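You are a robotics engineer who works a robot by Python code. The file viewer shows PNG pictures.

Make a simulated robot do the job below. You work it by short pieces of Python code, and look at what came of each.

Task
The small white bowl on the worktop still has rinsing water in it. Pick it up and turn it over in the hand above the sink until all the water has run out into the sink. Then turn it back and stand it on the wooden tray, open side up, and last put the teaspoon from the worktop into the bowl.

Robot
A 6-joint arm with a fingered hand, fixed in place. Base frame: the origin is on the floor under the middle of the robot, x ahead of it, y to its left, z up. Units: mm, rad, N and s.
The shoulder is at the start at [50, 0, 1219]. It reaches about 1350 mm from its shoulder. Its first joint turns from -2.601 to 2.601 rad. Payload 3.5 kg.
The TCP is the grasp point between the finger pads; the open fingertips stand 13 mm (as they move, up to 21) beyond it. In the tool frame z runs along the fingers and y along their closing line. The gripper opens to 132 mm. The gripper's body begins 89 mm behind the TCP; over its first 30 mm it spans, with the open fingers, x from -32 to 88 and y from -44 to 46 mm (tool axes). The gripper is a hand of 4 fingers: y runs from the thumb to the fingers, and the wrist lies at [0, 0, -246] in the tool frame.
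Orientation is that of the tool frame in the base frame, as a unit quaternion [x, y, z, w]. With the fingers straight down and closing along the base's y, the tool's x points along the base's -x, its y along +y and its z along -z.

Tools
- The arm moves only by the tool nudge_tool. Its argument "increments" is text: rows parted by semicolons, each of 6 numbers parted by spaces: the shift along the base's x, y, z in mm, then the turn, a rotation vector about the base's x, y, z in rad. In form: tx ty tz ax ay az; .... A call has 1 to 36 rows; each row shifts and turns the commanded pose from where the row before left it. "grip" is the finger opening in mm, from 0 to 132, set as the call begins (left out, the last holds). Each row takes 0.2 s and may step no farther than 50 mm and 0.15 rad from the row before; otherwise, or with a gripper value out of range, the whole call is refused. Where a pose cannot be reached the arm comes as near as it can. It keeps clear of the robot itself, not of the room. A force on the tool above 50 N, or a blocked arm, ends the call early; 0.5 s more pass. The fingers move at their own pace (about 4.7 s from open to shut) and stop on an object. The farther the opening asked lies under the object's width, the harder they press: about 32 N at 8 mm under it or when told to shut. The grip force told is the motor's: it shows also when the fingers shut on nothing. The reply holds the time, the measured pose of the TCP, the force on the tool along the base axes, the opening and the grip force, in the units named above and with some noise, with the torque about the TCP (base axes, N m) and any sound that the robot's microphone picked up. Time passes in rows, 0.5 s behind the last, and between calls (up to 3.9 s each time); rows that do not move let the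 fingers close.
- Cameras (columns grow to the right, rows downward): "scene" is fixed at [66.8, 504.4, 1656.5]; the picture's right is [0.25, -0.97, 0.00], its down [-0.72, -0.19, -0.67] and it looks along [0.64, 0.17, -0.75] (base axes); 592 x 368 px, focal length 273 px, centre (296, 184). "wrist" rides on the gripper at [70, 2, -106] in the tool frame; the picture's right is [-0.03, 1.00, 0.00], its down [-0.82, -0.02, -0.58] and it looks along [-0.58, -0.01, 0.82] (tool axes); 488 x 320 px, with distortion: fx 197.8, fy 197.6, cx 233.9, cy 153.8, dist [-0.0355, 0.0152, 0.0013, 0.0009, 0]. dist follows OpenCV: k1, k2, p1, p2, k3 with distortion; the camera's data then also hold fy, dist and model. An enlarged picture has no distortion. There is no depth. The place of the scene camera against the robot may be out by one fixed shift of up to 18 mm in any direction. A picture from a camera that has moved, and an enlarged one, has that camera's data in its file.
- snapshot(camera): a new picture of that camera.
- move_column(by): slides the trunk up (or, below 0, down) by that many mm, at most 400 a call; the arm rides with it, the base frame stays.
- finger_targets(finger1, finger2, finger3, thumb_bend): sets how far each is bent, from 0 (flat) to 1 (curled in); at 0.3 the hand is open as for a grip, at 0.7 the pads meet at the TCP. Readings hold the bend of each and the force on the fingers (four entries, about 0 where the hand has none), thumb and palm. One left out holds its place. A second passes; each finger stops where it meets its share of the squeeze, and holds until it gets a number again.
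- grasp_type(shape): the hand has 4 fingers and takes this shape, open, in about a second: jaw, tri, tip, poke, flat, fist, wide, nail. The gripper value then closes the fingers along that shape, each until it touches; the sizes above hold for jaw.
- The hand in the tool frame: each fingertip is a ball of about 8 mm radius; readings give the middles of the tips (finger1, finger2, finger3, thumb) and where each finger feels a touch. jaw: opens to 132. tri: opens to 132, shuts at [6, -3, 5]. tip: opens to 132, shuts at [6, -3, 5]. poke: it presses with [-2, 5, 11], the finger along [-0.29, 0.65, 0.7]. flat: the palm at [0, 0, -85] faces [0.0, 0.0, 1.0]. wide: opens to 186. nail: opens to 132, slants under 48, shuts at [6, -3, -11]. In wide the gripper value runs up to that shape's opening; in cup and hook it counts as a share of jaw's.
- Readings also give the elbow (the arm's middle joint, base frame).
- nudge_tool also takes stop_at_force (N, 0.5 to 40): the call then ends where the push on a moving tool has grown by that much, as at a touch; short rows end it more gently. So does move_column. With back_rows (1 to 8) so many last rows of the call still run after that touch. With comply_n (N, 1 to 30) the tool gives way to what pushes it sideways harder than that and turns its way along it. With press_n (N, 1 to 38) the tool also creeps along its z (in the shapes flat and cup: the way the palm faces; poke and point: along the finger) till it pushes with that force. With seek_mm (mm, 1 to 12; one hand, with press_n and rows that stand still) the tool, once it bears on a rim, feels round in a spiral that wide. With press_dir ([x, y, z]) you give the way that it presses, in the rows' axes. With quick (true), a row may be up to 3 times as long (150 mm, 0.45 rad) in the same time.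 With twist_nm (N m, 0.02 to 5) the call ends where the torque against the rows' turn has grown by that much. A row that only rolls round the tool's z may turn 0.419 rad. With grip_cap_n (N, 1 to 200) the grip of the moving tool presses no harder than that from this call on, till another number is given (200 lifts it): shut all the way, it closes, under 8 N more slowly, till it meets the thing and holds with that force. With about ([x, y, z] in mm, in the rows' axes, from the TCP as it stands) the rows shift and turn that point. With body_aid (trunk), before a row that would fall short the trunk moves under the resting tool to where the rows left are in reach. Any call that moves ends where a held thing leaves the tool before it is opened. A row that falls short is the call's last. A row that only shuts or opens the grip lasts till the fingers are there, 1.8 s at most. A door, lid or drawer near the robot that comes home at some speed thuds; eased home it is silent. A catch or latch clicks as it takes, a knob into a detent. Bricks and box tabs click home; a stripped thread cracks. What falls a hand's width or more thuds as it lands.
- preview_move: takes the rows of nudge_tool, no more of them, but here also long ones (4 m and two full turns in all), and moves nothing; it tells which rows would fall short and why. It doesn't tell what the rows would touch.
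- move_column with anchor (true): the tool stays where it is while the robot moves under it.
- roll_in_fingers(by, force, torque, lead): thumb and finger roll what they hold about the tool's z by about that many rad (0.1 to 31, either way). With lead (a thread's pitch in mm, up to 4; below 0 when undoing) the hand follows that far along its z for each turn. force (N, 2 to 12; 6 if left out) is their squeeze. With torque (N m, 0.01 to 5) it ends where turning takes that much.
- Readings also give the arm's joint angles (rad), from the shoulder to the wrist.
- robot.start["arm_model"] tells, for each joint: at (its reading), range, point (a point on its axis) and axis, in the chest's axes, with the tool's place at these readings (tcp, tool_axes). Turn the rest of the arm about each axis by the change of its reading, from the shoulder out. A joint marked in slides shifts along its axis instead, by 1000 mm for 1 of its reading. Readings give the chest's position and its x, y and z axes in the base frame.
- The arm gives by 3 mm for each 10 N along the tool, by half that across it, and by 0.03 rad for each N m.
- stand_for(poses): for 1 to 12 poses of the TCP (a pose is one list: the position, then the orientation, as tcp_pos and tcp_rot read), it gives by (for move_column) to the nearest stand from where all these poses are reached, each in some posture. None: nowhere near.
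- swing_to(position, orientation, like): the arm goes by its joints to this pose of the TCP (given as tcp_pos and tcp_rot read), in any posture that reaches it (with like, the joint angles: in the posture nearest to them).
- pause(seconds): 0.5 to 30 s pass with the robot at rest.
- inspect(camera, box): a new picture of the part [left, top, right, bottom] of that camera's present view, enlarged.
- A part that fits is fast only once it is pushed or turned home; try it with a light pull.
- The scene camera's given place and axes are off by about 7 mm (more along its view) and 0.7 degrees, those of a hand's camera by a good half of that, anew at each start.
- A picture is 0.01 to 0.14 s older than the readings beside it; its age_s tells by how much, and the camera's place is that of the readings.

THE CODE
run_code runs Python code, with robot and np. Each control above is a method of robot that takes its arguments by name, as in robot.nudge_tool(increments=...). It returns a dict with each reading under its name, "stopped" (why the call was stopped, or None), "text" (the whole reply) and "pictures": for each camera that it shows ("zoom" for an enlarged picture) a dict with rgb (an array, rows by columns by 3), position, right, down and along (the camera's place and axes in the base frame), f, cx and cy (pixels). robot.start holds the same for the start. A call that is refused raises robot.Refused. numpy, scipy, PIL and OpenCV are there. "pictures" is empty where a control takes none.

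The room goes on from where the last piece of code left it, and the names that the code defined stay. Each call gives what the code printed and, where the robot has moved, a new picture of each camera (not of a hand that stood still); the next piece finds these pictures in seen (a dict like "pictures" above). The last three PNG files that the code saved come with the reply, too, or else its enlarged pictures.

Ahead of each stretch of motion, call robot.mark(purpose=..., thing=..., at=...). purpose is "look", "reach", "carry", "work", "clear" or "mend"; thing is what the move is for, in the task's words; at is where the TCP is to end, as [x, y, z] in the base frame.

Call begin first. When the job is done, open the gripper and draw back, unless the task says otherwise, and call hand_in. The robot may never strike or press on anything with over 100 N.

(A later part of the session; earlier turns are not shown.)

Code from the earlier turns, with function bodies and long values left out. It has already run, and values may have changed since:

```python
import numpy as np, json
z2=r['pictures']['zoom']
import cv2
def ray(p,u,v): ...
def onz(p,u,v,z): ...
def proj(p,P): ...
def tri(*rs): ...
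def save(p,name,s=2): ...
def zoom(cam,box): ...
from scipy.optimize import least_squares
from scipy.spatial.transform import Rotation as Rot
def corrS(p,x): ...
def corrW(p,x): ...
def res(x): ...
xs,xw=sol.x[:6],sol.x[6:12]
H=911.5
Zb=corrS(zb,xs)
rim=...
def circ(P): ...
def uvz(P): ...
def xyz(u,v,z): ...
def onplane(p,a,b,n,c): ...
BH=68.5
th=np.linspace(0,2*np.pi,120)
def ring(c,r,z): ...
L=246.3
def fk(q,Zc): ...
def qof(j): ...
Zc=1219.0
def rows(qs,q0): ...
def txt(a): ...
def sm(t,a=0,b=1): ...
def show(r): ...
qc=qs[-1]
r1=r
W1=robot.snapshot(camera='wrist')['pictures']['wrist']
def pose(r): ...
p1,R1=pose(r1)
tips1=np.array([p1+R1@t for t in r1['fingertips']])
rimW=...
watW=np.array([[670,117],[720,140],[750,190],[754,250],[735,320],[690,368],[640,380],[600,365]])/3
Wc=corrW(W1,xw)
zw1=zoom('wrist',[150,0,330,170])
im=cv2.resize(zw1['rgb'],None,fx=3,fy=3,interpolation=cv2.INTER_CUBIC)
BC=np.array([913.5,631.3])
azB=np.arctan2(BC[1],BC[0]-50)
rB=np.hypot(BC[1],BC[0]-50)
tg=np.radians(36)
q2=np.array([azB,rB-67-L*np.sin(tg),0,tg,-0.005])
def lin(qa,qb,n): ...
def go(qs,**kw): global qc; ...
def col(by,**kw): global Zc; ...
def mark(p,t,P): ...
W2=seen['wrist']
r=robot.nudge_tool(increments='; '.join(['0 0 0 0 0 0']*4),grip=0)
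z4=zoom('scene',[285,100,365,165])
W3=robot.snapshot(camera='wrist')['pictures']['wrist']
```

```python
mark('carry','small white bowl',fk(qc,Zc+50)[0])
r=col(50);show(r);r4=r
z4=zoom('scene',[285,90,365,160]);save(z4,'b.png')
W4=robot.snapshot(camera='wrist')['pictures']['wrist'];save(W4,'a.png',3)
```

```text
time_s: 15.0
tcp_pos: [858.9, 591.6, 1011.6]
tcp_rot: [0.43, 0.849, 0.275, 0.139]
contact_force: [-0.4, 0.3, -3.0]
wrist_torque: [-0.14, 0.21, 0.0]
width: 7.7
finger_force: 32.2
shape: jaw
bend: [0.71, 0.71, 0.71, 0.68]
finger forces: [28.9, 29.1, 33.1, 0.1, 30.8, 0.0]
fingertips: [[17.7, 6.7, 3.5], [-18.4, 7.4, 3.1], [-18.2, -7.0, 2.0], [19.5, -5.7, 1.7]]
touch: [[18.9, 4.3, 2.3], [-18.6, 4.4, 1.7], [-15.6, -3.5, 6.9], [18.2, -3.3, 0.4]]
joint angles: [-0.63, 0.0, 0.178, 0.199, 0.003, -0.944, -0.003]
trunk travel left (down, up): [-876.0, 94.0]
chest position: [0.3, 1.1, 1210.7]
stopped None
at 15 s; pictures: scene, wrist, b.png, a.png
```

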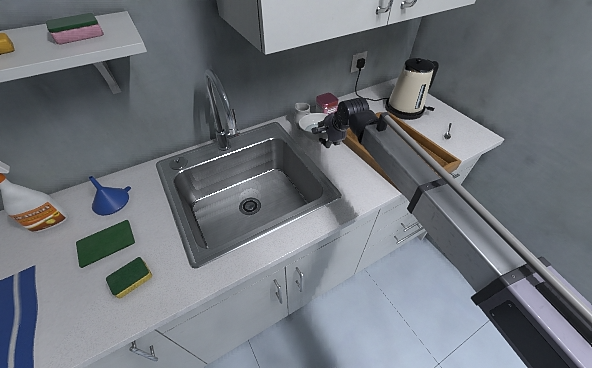

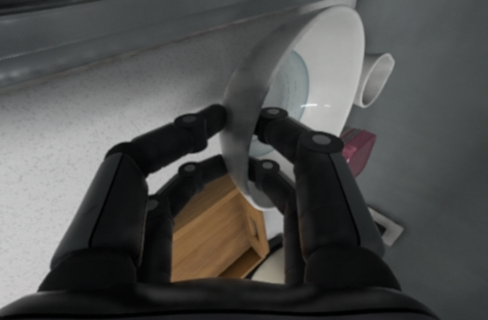

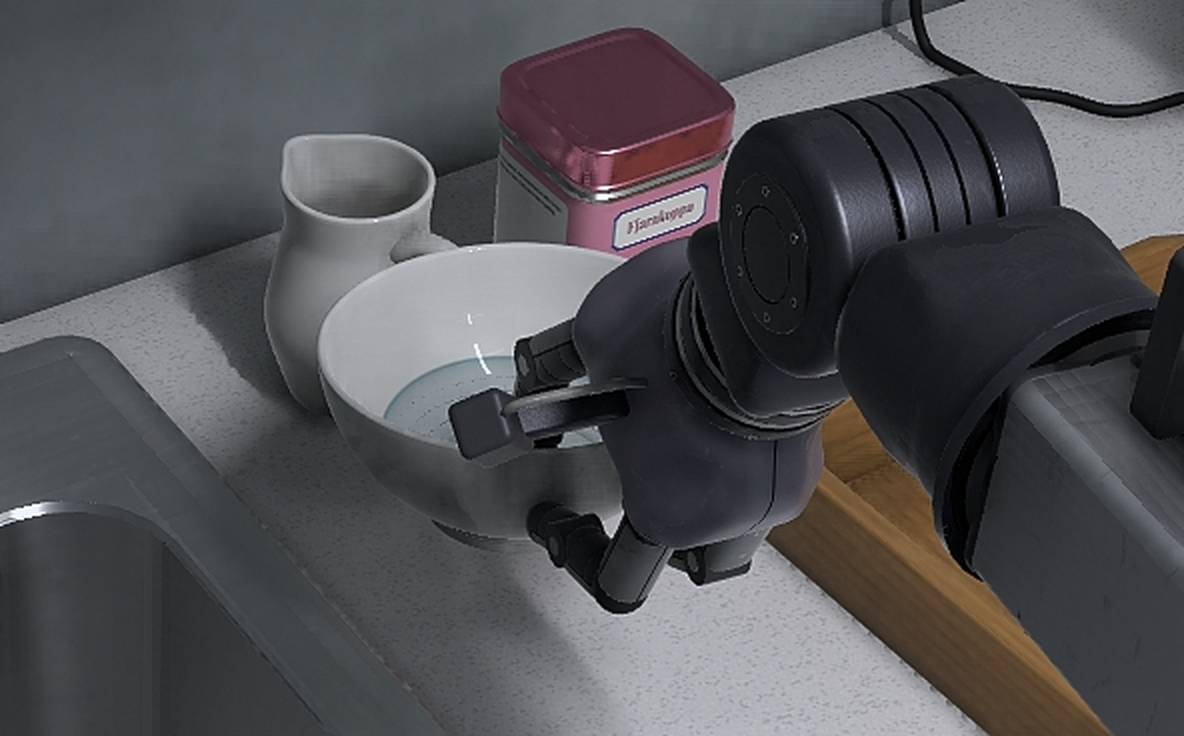

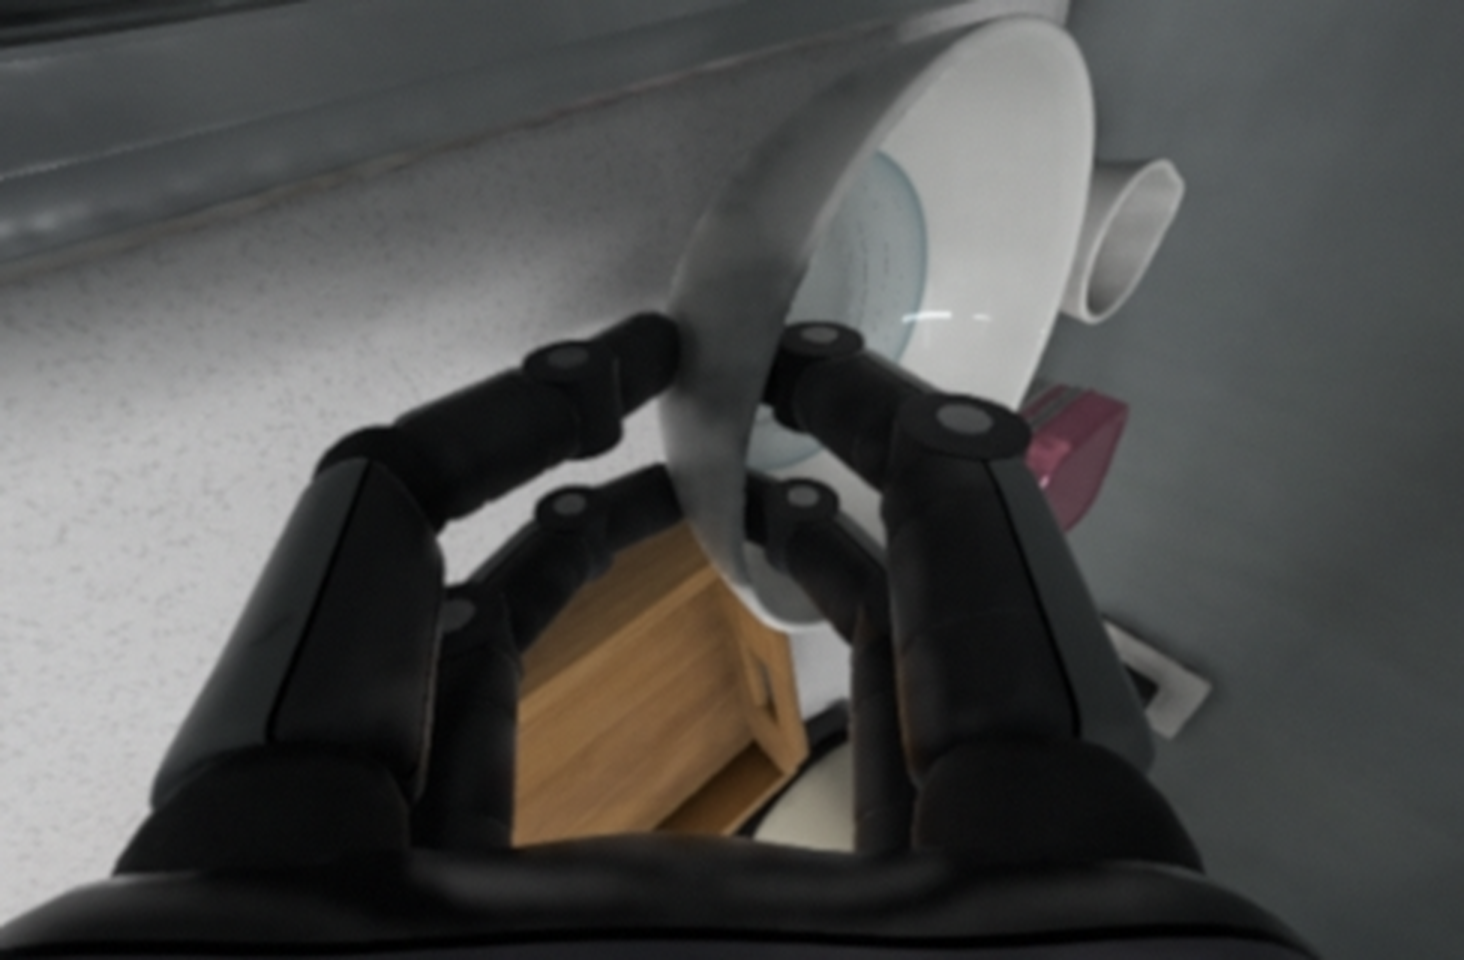

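```python
def fitrim(obs,c0,n0=(0,0,1),Rr=None):
    n0=np.array(n0,float)
    e1=np.cross(n0,[1,0.3,0.1]);e1/=np.linalg.norm(e1);e2=np.cross(n0,e1)
    def un(x): n=n0+x[3]*e1+x[4]*e2;return x[:3],n/np.linalg.norm(n),(Rr or x[5])
    tt=np.linspace(0,2*np.pi,3000)
    def f(x):
        c,n,rr=un(x);a=np.cross(n,e1);a/=np.linalg.norm(a);b=np.cross(n,a)
        P=c+rr*(np.outer(np.cos(tt),a)+np.outer(np.sin(tt),b));out=[]
        for p,pts,w in obs:
            for q in pts:
                o,d=ray(p,*q);dist=np.linalg.norm(np.cross(P-o,d),axis=1).min()
                X=o+d*((c-o)@n)/(d@n);s=np.sign(np.linalg.norm(X-c)-rr)
                out.append(w*(s*dist-1.8))
        out.append((x[5]-72)*.01)
        return np.array(out)
    s=least_squares(f,np.r_[c0,0,0,72],x_scale=[1,1,1,.01,.01,1],diff_step=None)
    return un(s.x),np.std(s.fun)
rim2=np.array([[1030,17],[1075,35],[1105,85],[1118,160],[1108,250],[1085,325],[1060,382],[860,597],[805,616],[760,600],[735,570],[724,500],[730,410],[765,280],[810,180],[880,92],[950,42]])/3
rim1=np.array([[790,52],[900,88],[975,185],[1015,310],[1022,440],[1000,570],[900,760],[780,868],[665,904],[560,870],[505,805],[600,155],[690,83]])/3
(c,n,rr),e=fitrim([(corrW(W2,xw),rim2,1),(corrW(zw1,xw),rim1,1),(Zb,rim,.5)],np.r_[BC,H+66]);print('before',c,n*57.3,rr,e);RR=rr;c_before=c
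rim4=np.array([[1020,14],[1060,32],[1085,75],[1095,150],[1082,240],[1055,330],[1030,395],[800,634],[765,620],[743,570],[745,470],[770,360],[810,250],[850,165],[905,85],[965,32]])/3
rim4s=np.array([[318,350],[335,305],[380,270],[440,249],[520,242],[600,253],[330,390],[375,425],[430,443],[570,449]])/2
for obs in ([(corrW(W4,xw),rim4,1)],[(corrW(W4,xw),rim4,1),(corrS(z4,xs),rim4s,.5)]):
    (c,n,rr),e=fitrim(obs,np.r_[BC,H+116],Rr=RR);print('now',c,n*57.3,rr,e)
p4,R4=pose(r4);cT=R4.T@(c-p4);nT=R4.T@n;print(cT,nT*57.3,np.degrees(np.arctan2(nT[1],-nT[2])))
```

```text
before [915.7 632.1 977.9] [ 0.5  0.8 57.3] 72.31447751961772 0.8191374015054271
now [ 912.3  631.8 1031.7] [ 5.5  5.1 56.8] 72.31447751961772 0.47011620287284833
now [ 912.2  631.5 1031.6] [ 5.8  4.8 56.8] 72.31447751961772 0.590686228743542
[ 0.6 65.6 22.8] [  0.5  39.4 -41.6] 43.44715015599303
at 15 s; pictures: none, as the robot has not moved
```

```python
tl=np.radians(43.5)
def q_for(u,v,roll,tilt,pt,spin=-0.005):
    tgt=xyz(u,v,0)[:2]
    def f(x):
        p,R=fk([x[0],x[1],roll,tilt,spin],0);return (p+R@pt)[:2]-tgt
    x=least_squares(f,[.7,800],x_scale=[.001,1]).x
    return np.array([x[0],x[1],roll,tilt,spin])
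qS=q_for(1010,30,0,tl,cT);print(qS.tolist(),uvz(fk(qS,Zc)[0]))
qs=lin(qc,qS,14);A=rows(qs,qc);print(np.linalg.norm(A[:,:3],axis=1))
mark('carry','small white bowl',fk(qS,Zc-120)[0])
r=go(qs);print(r['tcp_pos'],r['contact_force'],r['stopped'])
if not r['stopped']:
    r=col(-120);show(r);r5=r
z5=zoom('scene',[190,110,370,240]);save(z5,'b.png')
W5=robot.snapshot(camera='wrist')['pictures']['wrist'];save(W5,'a.png',3)
```

```text
[0.851387409182331, 744.0169189221331, 0.0, 0.7592182246175333, -0.005] [ 946.9   24.9 1032.3]
[ 3.5  9.7 14.8 18.9 21.8 23.7 24.6 24.4 23.2 21.1 18.  14.   9.1  3.2]
[651.2, 687.5, 1031.4] [0.1, -0.9, -3.7] None
time_s: 20.1
tcp_pos: [651.4, 687.1, 912.5]
tcp_rot: [0.325, 0.87, 0.346, 0.133]
contact_force: [0.6, 0.3, -3.6]
wrist_torque: [-0.19, 0.21, 0.01]
width: 7.2
finger_force: 31.2
shape: jaw
bend: [0.71, 0.71, 0.71, 0.68]
finger forces: [27.0, 29.6, 33.6, 0.1, 28.8, 0.1]
fingertips: [[17.7, 6.7, 3.5], [-18.4, 7.4, 3.1], [-17.9, -6.6, 3.0], [19.5, -5.7, 1.7]]
touch: [[18.8, 2.6, 1.8], [-19.1, 2.6, 2.0], [-15.6, -3.9, 8.2], [18.0, -2.9, 1.0]]
joint angles: [-0.853, 0.0, 0.12, 0.141, -0.007, -0.812, 0.0]
trunk travel left (down, up): [-756.0, 214.0]
chest position: [-0.1, -0.2, 1091.6]
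stopped None
at 20 s; pictures: scene, wrist, b.png, a.png
```

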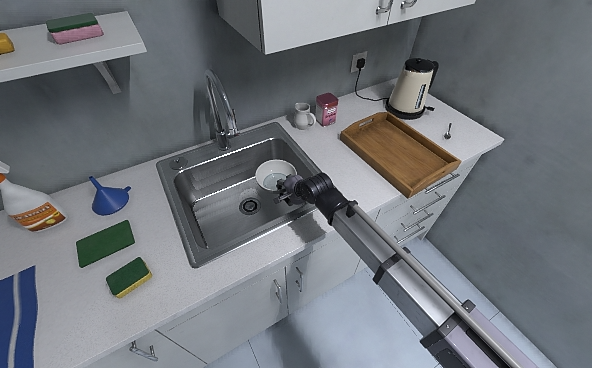

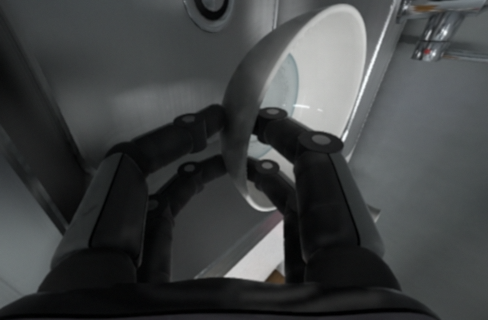

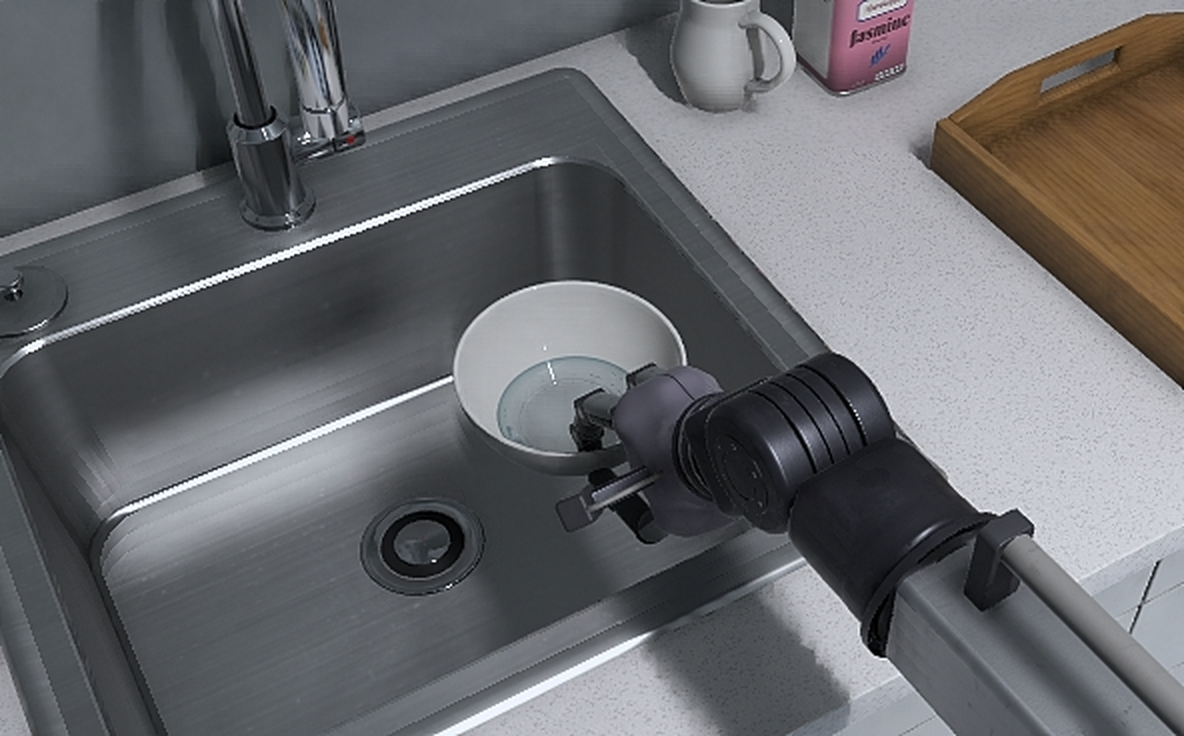

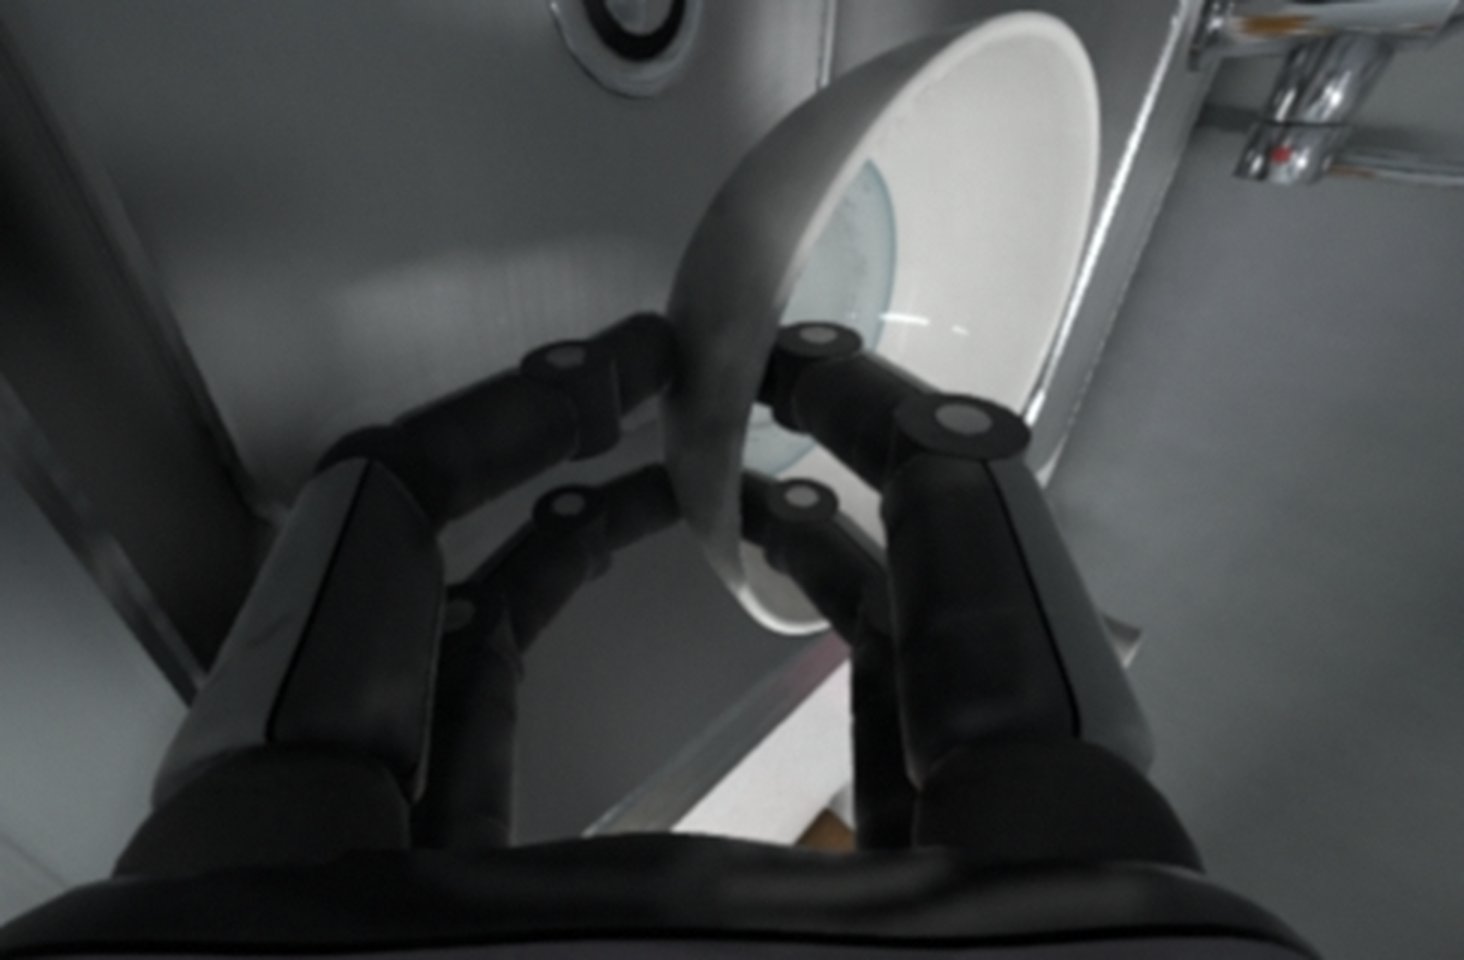

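```python
from scipy.interpolate import PchipInterpolator
ph=PchipInterpolator([-1,0,7,24,34,35],np.radians([0,0,40,92,150,150]))(np.arange(1,35))
def qroll(f):
    d=np.degrees(f);q=qS.copy();q[2]=f;q[1]-=45*sm(d,48,110);q[0]+=0.06*sm(d,95,155);return q
qs=[qroll(f) for f in ph];A=rows(qs,qc)
print(np.linalg.norm(A[:,:3],axis=1).max(),np.linalg.norm(A[:,3:],axis=1).max())
tap=np.array([xyz(1080,129,z) for z in range(1105,1200,5)]+[xyz(1178-98*np.cos(a),129,1190+98*np.sin(a)) for a in np.linspace(0,np.pi,40)])
e1=np.cross(nT,[1,0,0]);e1/=np.linalg.norm(e1);e2=np.cross(nT,e1)
prof=[(0,74.5),(-12,73),(-22,69.5),(-32,63),(-42,55),(-52,44),(-66.5,33)]
bowlT=np.vstack([cT+h*nT+rr*(np.outer(np.cos(th),e1)+np.outer(np.sin(th),e2)) for h,rr in prof])
handT=np.array([[x,y,z] for x in(-35,35) for y,z in[(-48,-45),(-48,-90),(-46,-138),(-33,-15),(48,-45)]])
for q in qs[1::2]:
    p,R=fk(q,Zc);B=p+bowlT@R.T;lip=B[:120][B[:120,2].argmin()];Hd=np.array([uvz(h) for h in p+handT@R.T])
    print(round(np.degrees(q[2])),'lip',uvz(lip),'tap',round(np.linalg.norm(B[:,None]-tap,axis=2).min()-14),'edge',round(np.hypot(np.maximum(Hd[:,0]-863,0),np.maximum(Hd[:,2]-915,0)).min()))
print(robot.preview_move(increments=txt(A))['text'])
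```

```text
23.816710101003768 0.13665922680458
6 lip [1011.1  -27.9  934.8] tap 147 edge 15
20 lip [1012.5   11.6  925.7] tap 125 edge 17
35 lip [1009.7   53.6  926.6] tap 101 edge 16
44 lip [1008.    79.6  932.7] tap 87 edge 26
51 lip [1006.4   98.4  940. ] tap 76 edge 37
57 lip [1003.2  113.6  948. ] tap 69 edge 49
62 lip [998.8 126.3 956.6] tap 63 edge 62
67 lip [993.7 137.5 965.7] tap 58 edge 75
73 lip [987.9 147.9 976. ] tap 55 edge 88
78 lip [981.2 158.1 988.3] tap 53 edge 104
84 lip [ 973.7  168.2 1003.4] tap 51 edge 123
92 lip [ 965.6  178.  1022.7] tap 52 edge 145
103 lip [ 956.5  190.8 1053.7] tap 55 edge 167
118 lip [ 950.7  210.4 1097. ] tap 56 edge 197
134 lip [ 945.8  223.4 1140.4] tap 55 edge 226
145 lip [ 943.9  222.3 1171.7] tap 52 edge 246
150 lip [ 944.   217.9 1183.3] tap 50 edge 254
every row is in reach
fingertips at the last pose, as now bent (base frame): [[530.0, 735.0, 1252.0], [506.0, 754.0, 1234.0], [496.0, 749.0, 1242.0], [522.0, 729.0, 1259.0]]
at 20 s; pictures: scene, wrist
```

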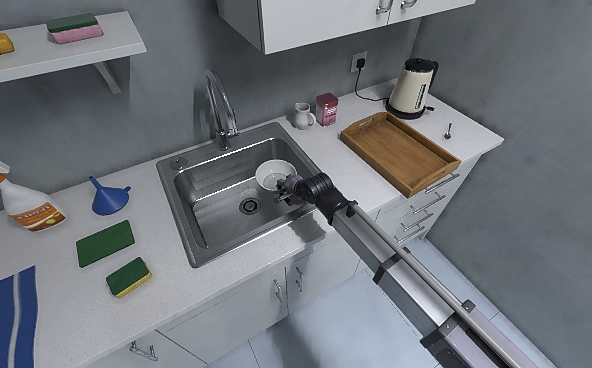

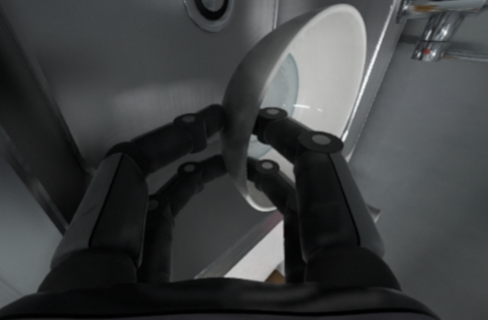

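```python
ph=PchipInterpolator([-1,0,7,25,30,31],np.radians([0,0,38,88,104,104]))(np.arange(1,31))
qs=[qroll(f) for f in ph]
mark('work','small white bowl',fk(qroll(np.radians(150)),Zc)[0])
r=go(qs);show(r);r6=r
z6=zoom('scene',[160,100,340,230]);save(z6,'b.png')
W6=robot.snapshot(camera='wrist')['pictures']['wrist'];save(W6,'a.png',3)
```

```text
time_s: 26.5
tcp_pos: [489.8, 769.3, 1134.1]
tcp_rot: [-0.473, -0.433, -0.472, 0.605]
contact_force: [1.1, -0.6, -2.8]
wrist_torque: [-0.14, 0.12, 0.0]
width: 7.2
finger_force: 32.2
shape: jaw
bend: [0.71, 0.72, 0.71, 0.68]
finger forces: [28.4, 29.9, 34.2, 0.1, 28.5, 0.0]
fingertips: [[17.7, 6.7, 3.5], [-17.8, 6.0, 2.3], [-17.7, -7.0, 1.6], [18.3, -7.3, 3.0]]
touch: [[19.8, 3.2, 2.6], [-18.6, 2.6, 1.1], [-18.5, -3.6, 4.1], [17.0, -5.0, -2.0]]
joint angles: [-0.855, 0.0, 0.099, 0.119, 1.82, -0.812, -0.005]
joints allow a turn about the tool's z of: [2.967, -2.967]
trunk travel left (down, up): [-756.0, 214.0]
chest position: [0.3, 0.3, 1088.5]
stopped None
at 27 s; pictures: scene, wrist, b.png, a.png
```

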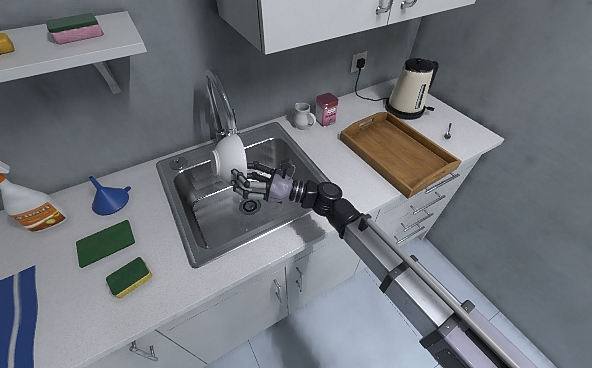

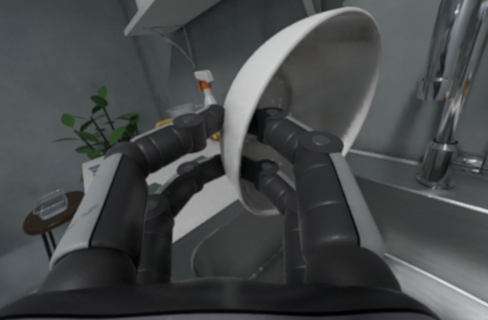

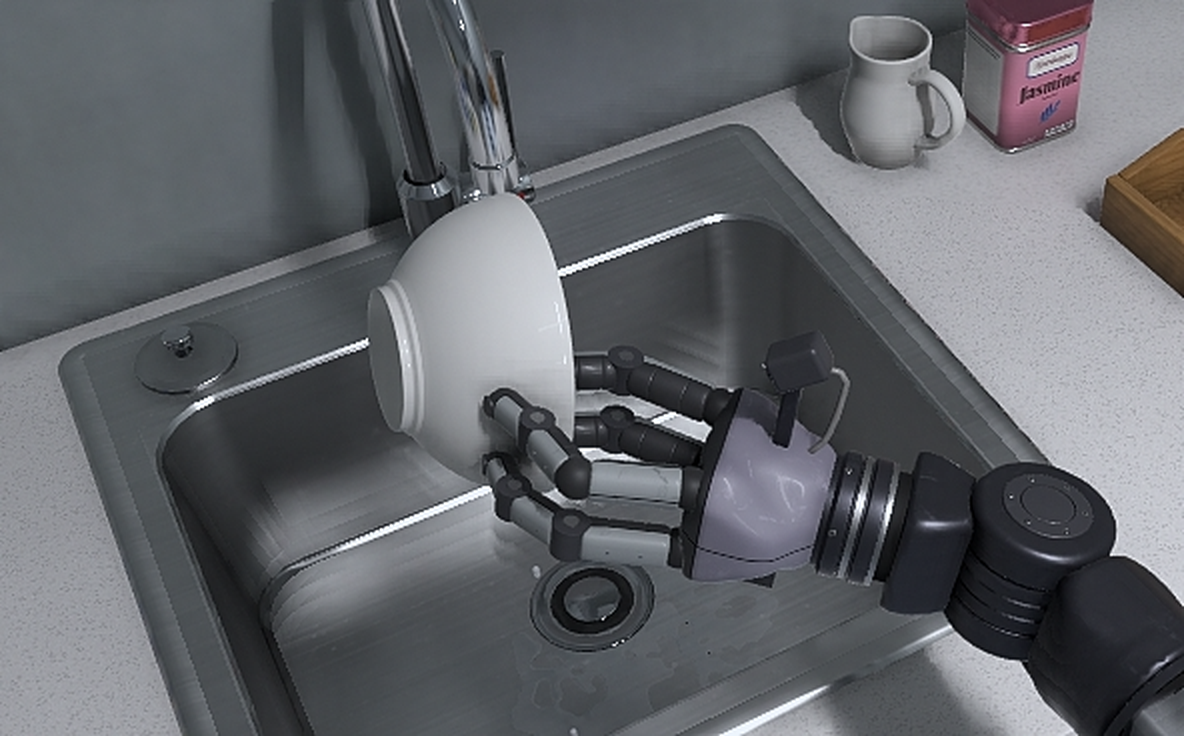

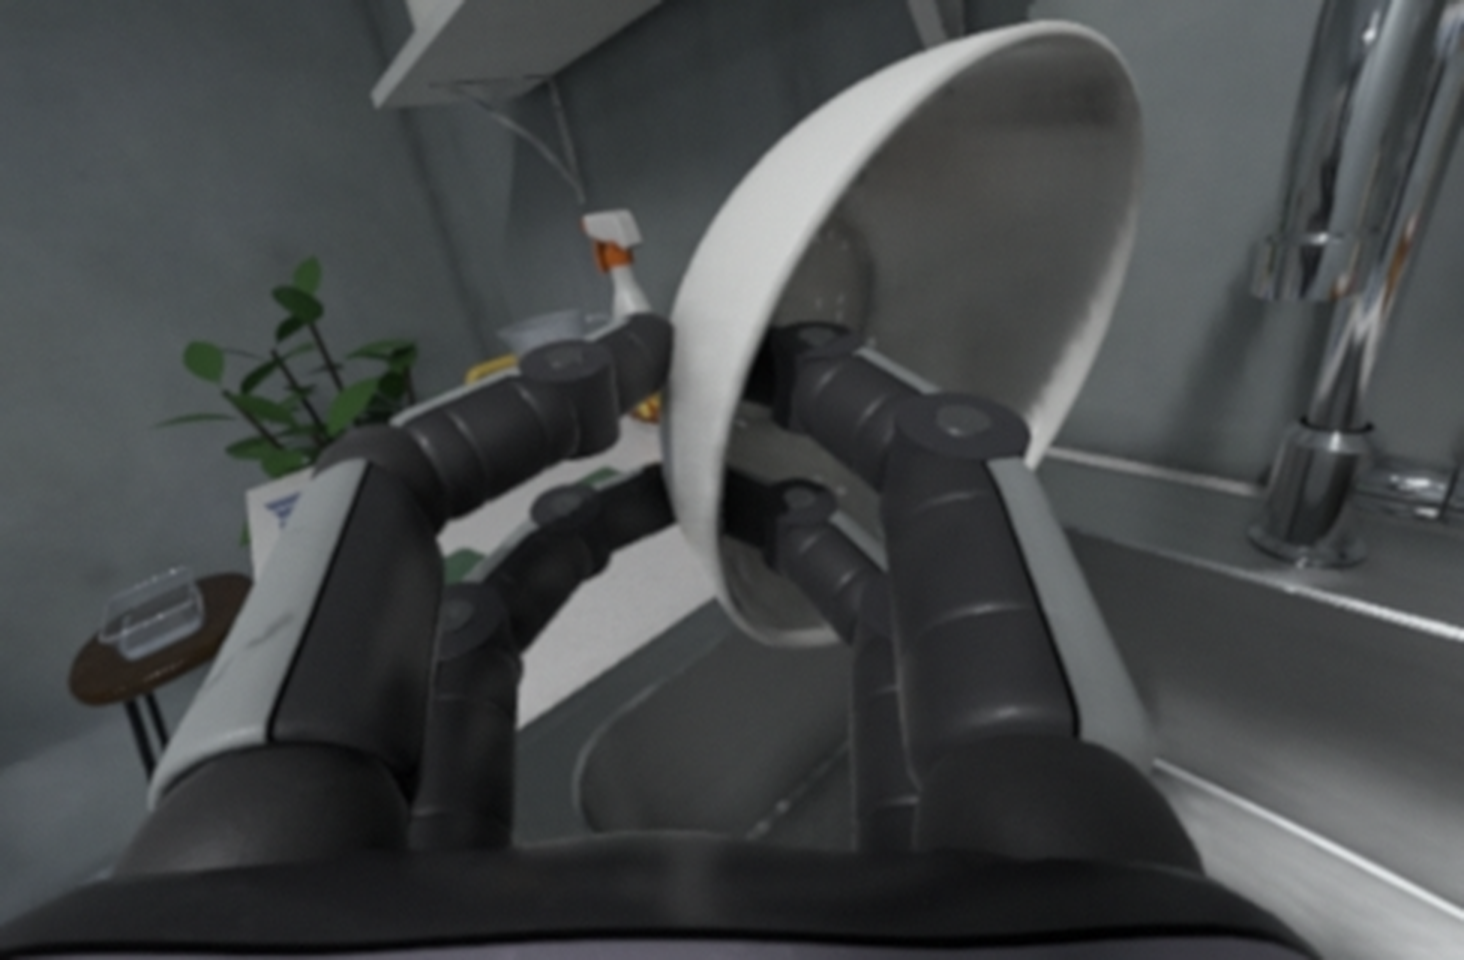

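```python
print('spout',[ (uvz(a),b) for a,b in [tri(ray(corrS(z6,xs),495/2,186/2),ray(corrW(W6,xw),1303/3,290/3))]])
qs=[qroll(np.radians(104+46*sm(i/11))) for i in range(1,12)]
qs+= [qs[-1]]*8
r=go(qs);show(r);r7=r
z7=zoom('scene',[160,80,350,250]);save(z7,'b.png')
W7=robot.snapshot(camera='wrist')['pictures']['wrist'];save(W7,'a.png',3)
```

```text
spout [(array([1080.2,  131.6, 1120.9]), [0.8212349540688973, 0.821234954069221])]
time_s: 30.4
tcp_pos: [511.6, 739.1, 1244.9]
tcp_rot: [-0.416, -0.11, -0.383, 0.817]
contact_force: [-1.3, 0.5, -3.1]
mean force: [-0.19, 0.07, -3.37]
wrist_torque: [-0.15, 0.12, 0.01]
width: 7.4
finger_force: 31.5
shape: jaw
bend: [0.72, 0.72, 0.71, 0.68]
finger forces: [30.2, 29.6, 33.1, 0.1, 29.6, 0.0]
fingertips: [[18.1, 6.1, 1.7], [-17.8, 6.0, 2.3], [-17.6, -7.3, 2.9], [18.3, -7.3, 3.0]]
touch: [[20.3, 1.3, 1.1], [-18.4, 1.3, 1.0], [-17.9, -2.8, 2.8], [18.9, -6.4, -3.3]]
joint angles: [-0.911, 0.0, 0.099, 0.119, 2.621, -0.81, -0.005]
joints allow a turn about the tool's z of: [2.967, -2.967]
trunk travel left (down, up): [-756.0, 214.0]
chest position: [0.4, 0.3, 1088.9]
stopped None
at 30 s; pictures: scene, wrist, b.png, a.png
```

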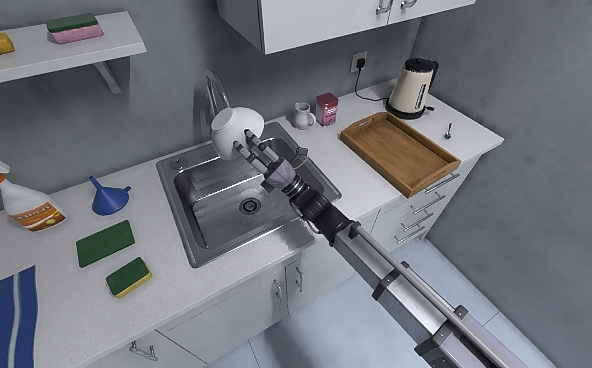

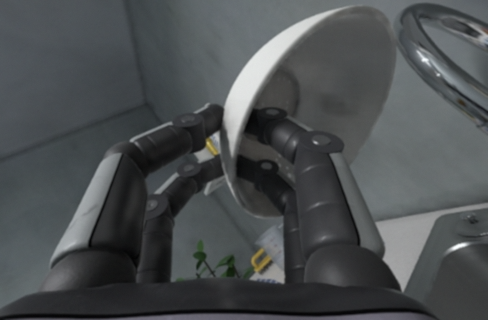

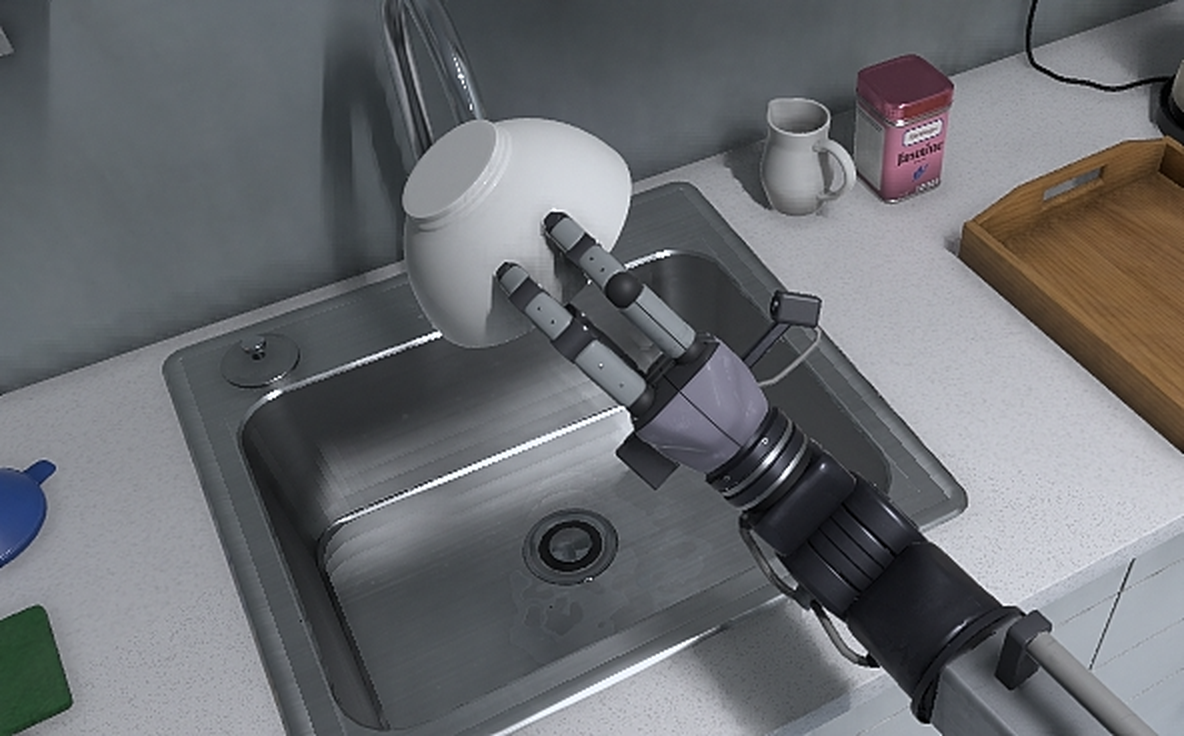

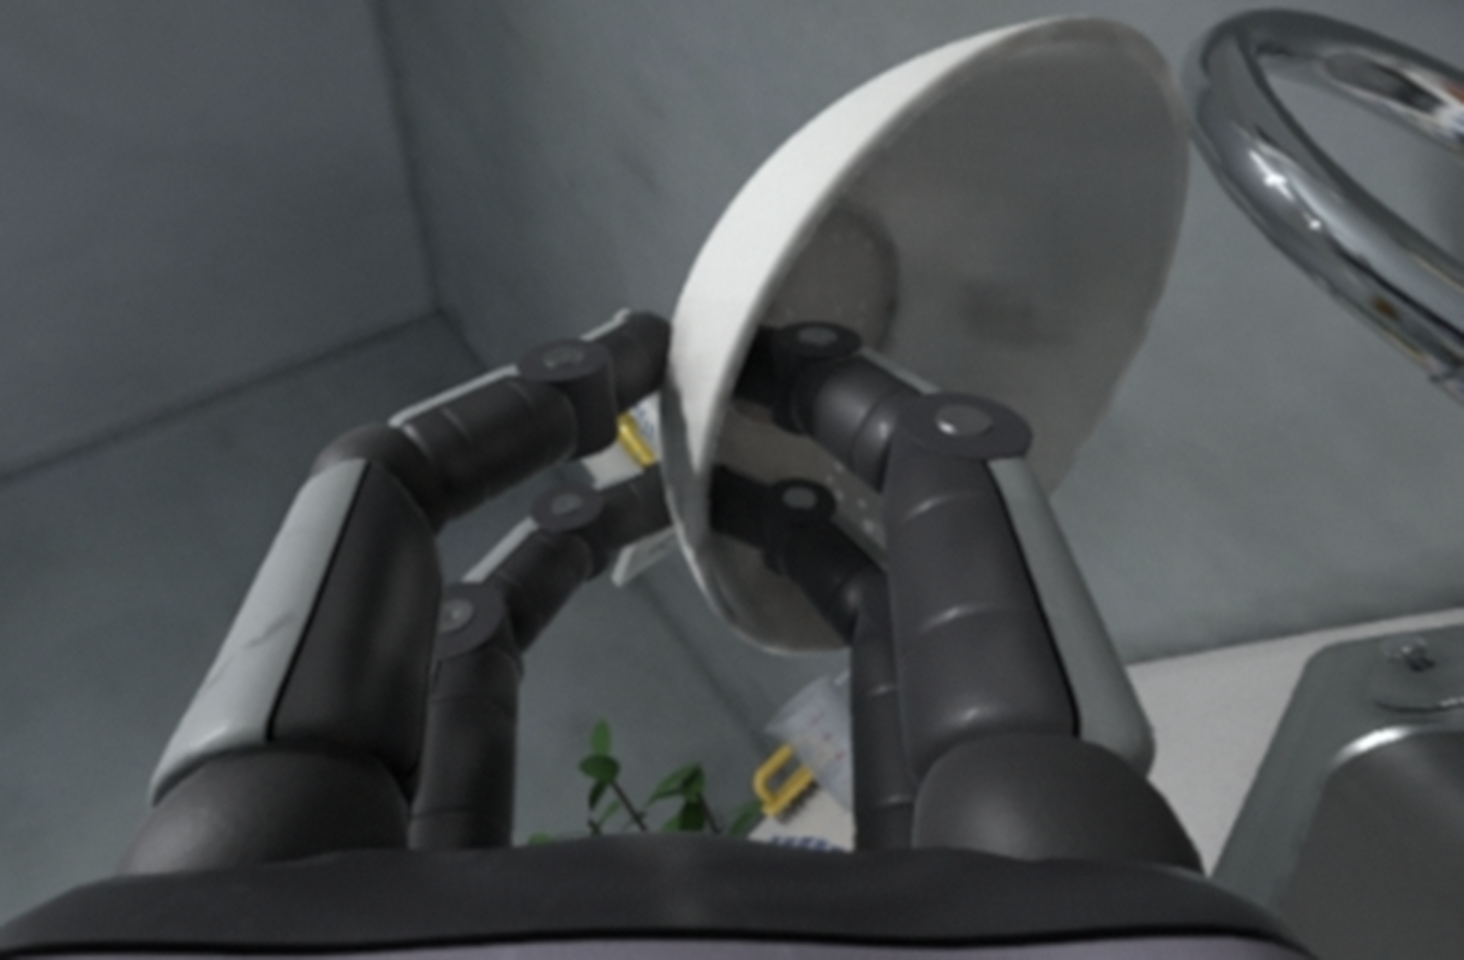

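```python
ph=PchipInterpolator([-1,0,4,20,24,25],np.radians([150,150,134,16,0,0]))(np.arange(1,25))
qs=[qroll(f) for f in ph];A=rows(qs,qc);print(np.linalg.norm(A[:,3:],axis=1).max())
if np.linalg.norm(A[:,3:],axis=1).max()>0.148:
    ph=PchipInterpolator([-1,0,4,22,26,27],np.radians([150,150,134,16,0,0]))(np.arange(1,27));qs=[qroll(f) for f in ph]
mark('work','small white bowl',fk(qS,Zc)[0])
r=go(qs);print(r['tcp_pos'],r['contact_force'],r['width'],r['stopped'])
if not r['stopped']:
    mark('carry','small white bowl',fk(qS,Zc+115)[0])
    r=col(115);show(r);r8=r
z8=zoom('scene',[225,125,325,195]);save(z8,'b.png')
W8=robot.snapshot(camera='wrist')['pictures']['wrist'];save(W8,'a.png',3)
```

```text
0.15001108598484725
[652.2, 685.9, 911.8] [0.1, 0.0, -3.0] 8.3 None
time_s: 37.9
tcp_pos: [650.9, 685.4, 1026.9]
tcp_rot: [0.324, 0.87, 0.347, 0.131]
contact_force: [-0.3, -0.4, -2.9]
wrist_torque: [-0.14, 0.12, 0.01]
width: 8.3
finger_force: 32.1
shape: jaw
bend: [0.71, 0.72, 0.71, 0.68]
finger forces: [27.9, 30.8, 33.3, 0.1, 30.1, 0.0]
fingertips: [[18.0, 7.5, 3.5], [-17.8, 6.0, 2.3], [-17.6, -7.3, 2.9], [19.2, -6.8, 2.6]]
touch: [[18.9, 2.6, 0.5], [-19.3, 2.1, -0.4], [-16.2, -3.4, 5.8], [18.4, -4.0, 1.2]]
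joint angles: [-0.852, 0.0, 0.122, 0.14, 0.0, -0.81, -0.007]
trunk travel left (down, up): [-871.0, 99.0]
chest position: [0.3, 0.7, 1205.8]
stopped None
at 38 s; pictures: scene, wrist, b.png, a.png
```

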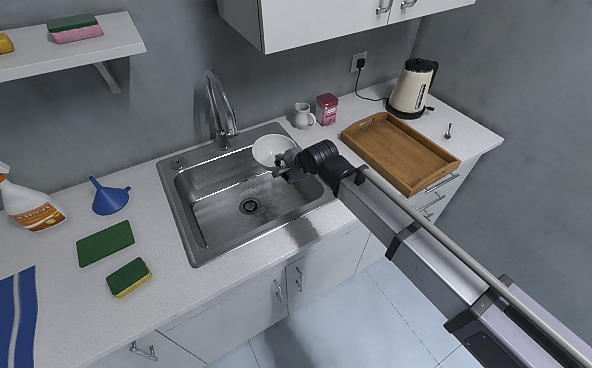

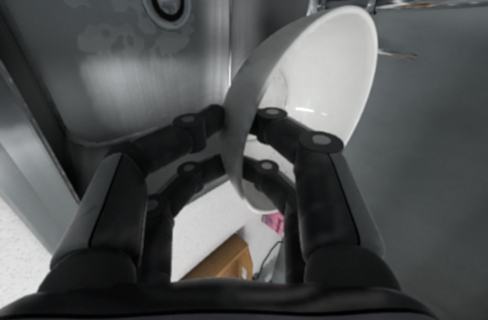

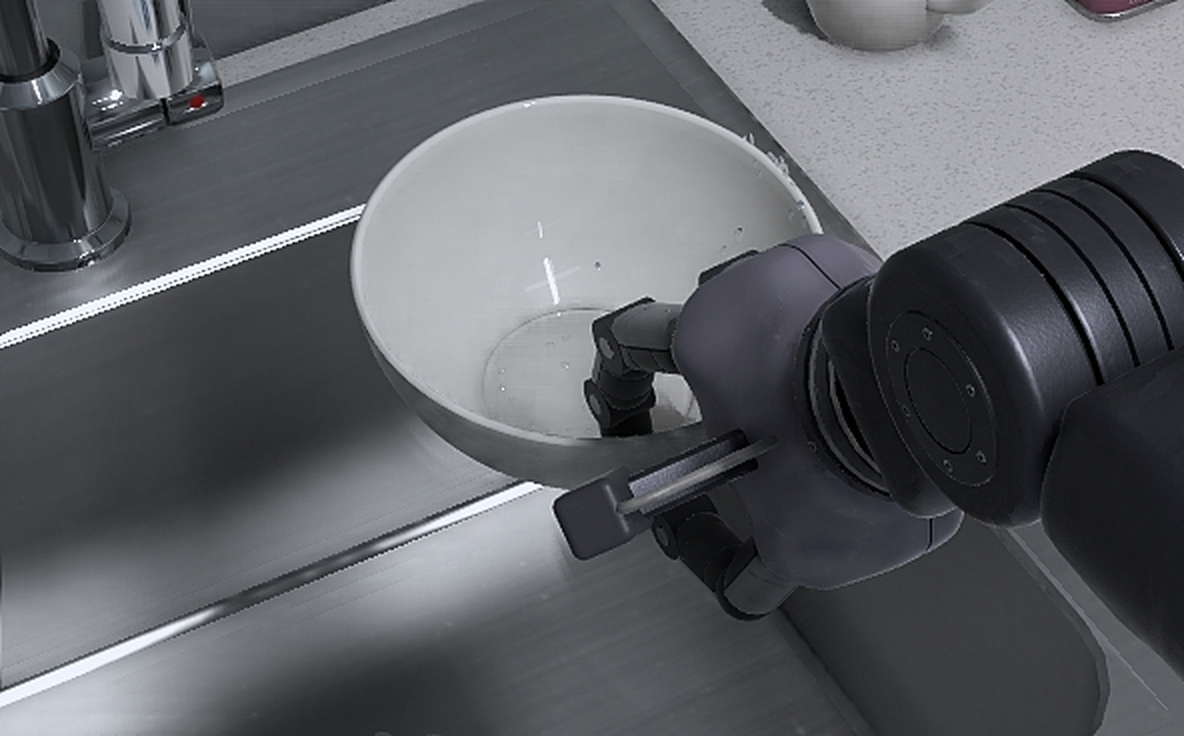

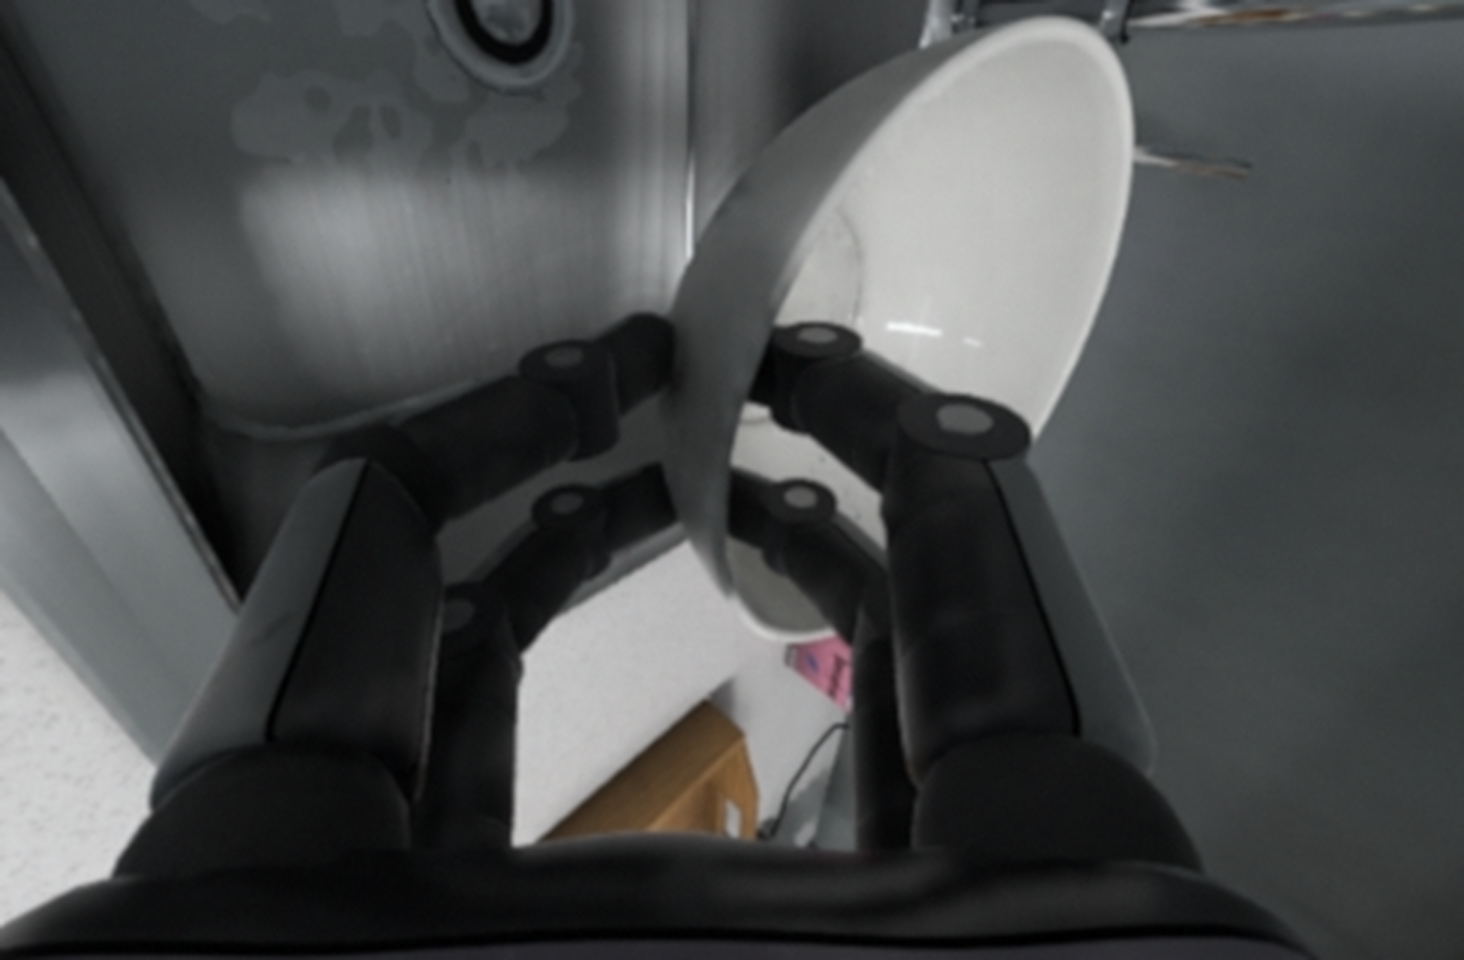

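```python
rim8=np.array([[1055,16],[1095,30],[1122,70],[1135,145],[1126,230],[1100,320],[1070,385],[1040,440],[800,642],[760,634],[733,600],[722,510],[732,400],[765,290],[830,170],[900,92],[985,37]])/3
rim8s=np.array([[351,265],[372,195],[425,143],[500,107],[585,95],[660,104],[730,133],[820,225],[368,335],[420,398],[490,432],[570,447]])/2
p8,R8=pose(r8)
for obs in ([(corrW(W8,xw),rim8,1)],[(corrS(z8,xs),rim8s,.5)],[(corrW(W8,xw),rim8,1),(corrS(z8,xs),rim8s,.5)]):
    (c,n,rr),e=fitrim(obs,p8+R8@cT,Rr=RR);print('now',c,n*57.3,rr,e)
cT=R8.T@(c-p8);nT=R8.T@n;print(cT,nT*57.3,np.degrees(np.arctan2(nT[1],-nT[2])))
# tray floor height from the inner far corner
Zt=corrS(z2,xs)
a=onz(Zt,224,74,H+42);o,d=ray(Zt,219,95);t=((a[:2]-o[:2])@d[:2])/(d[:2]@d[:2]);print(a,o+t*d)
```

```text
now [ 690.5  732.8 1058.4] [-4.2 -4.4 57. ] 72.31447751961772 0.5071492578786245
now [ 692.7  730.5 1058.1] [-3.8 -4.6 57. ] 72.31447751961772 0.15736033665726004
now [ 690.9  732.3 1058.5] [-4.2 -4.5 57. ] 72.31447751961772 0.685988058797054
[ 0.4 66.4 19.6] [  0.   34.8 -45.5] 37.411985468589606
[1165.   361.6  953.5] [1164.8  359.9  919.1]
at 38 s; pictures: none, as the robot has not moved
```

```python
TC=np.array([962.,322.,0]);uu=uvz(TC)
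qT=q_for(uu[0],uu[1],0,np.radians(37.4),cT)
N=18;qs=[]
for i in range(1,N+1):
    q=qc+(qT-qc)*sm(i/N);q[3]=qc[3]+(qT[3]-qc[3])*sm(i/N,.3,1);qs.append(q)
print(np.linalg.norm(rows(qs,qc)[:,:3],axis=1).max(),[round((fk(q,Zc)[0]+bowlT@fk(q,Zc)[1].T)[:,2].min()) for q in qs])
mark('carry','small white bowl',fk(qT,Zc-50)[0])
r=go(qs);print(r['tcp_pos'],r['contact_force'],r['stopped'])
W9=robot.snapshot(camera='wrist')['pictures']['wrist'];r9=r
if not r['stopped']:
    r=col(-54,stop_at_force=2.5);show(r);r10=r
z10=zoom('scene',[350,105,450,180]);save(z10,'b.png')
W10=robot.snapshot(camera='wrist')['pictures']['wrist'];save(W10,'a.png',3);save(W9,'c.png',3)
```

```text
38.96250093045983 [989, 989, 989, 989, 989, 989, 988, 986, 984, 981, 978, 975, 972, 969, 966, 964, 963, 963]
[900.4, 299.0, 1010.2] [0.0, 0.1, -3.6] None
time_s: 45.5
tcp_pos: [900.8, 298.8, 962.8]
tcp_rot: [0.545, 0.773, 0.264, 0.187]
contact_force: [0.0, 0.2, -1.5]
wrist_torque: [-0.09, 0.13, 0.04]
width: 8.0
finger_force: 32.6
shape: jaw
bend: [0.71, 0.71, 0.71, 0.68]
finger forces: [26.0, 31.3, 33.1, 0.1, 29.8, 0.0]
fingertips: [[18.0, 7.5, 3.5], [-17.9, 5.6, 3.1], [-18.3, -7.1, 2.4], [19.2, -6.8, 2.6]]
touch: [[19.1, 3.4, 2.2], [-19.3, 2.2, 1.4], [-17.4, -2.8, 5.2], [18.0, -2.3, 0.9]]
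joint angles: [-0.339, 0.0, 0.129, 0.143, 0.0, -0.913, -0.005]
trunk travel left (down, up): [-822.0, 148.0]
chest position: [0.5, 0.2, 1157.3]
stopped: the force on the tool changed by as much as was asked; the commanded pose is now the measured one
stopped the force on the tool changed by as much as was asked; the commanded pose is now the measured one
at 45 s; pictures: scene, wrist, b.png, a.png, c.png
```

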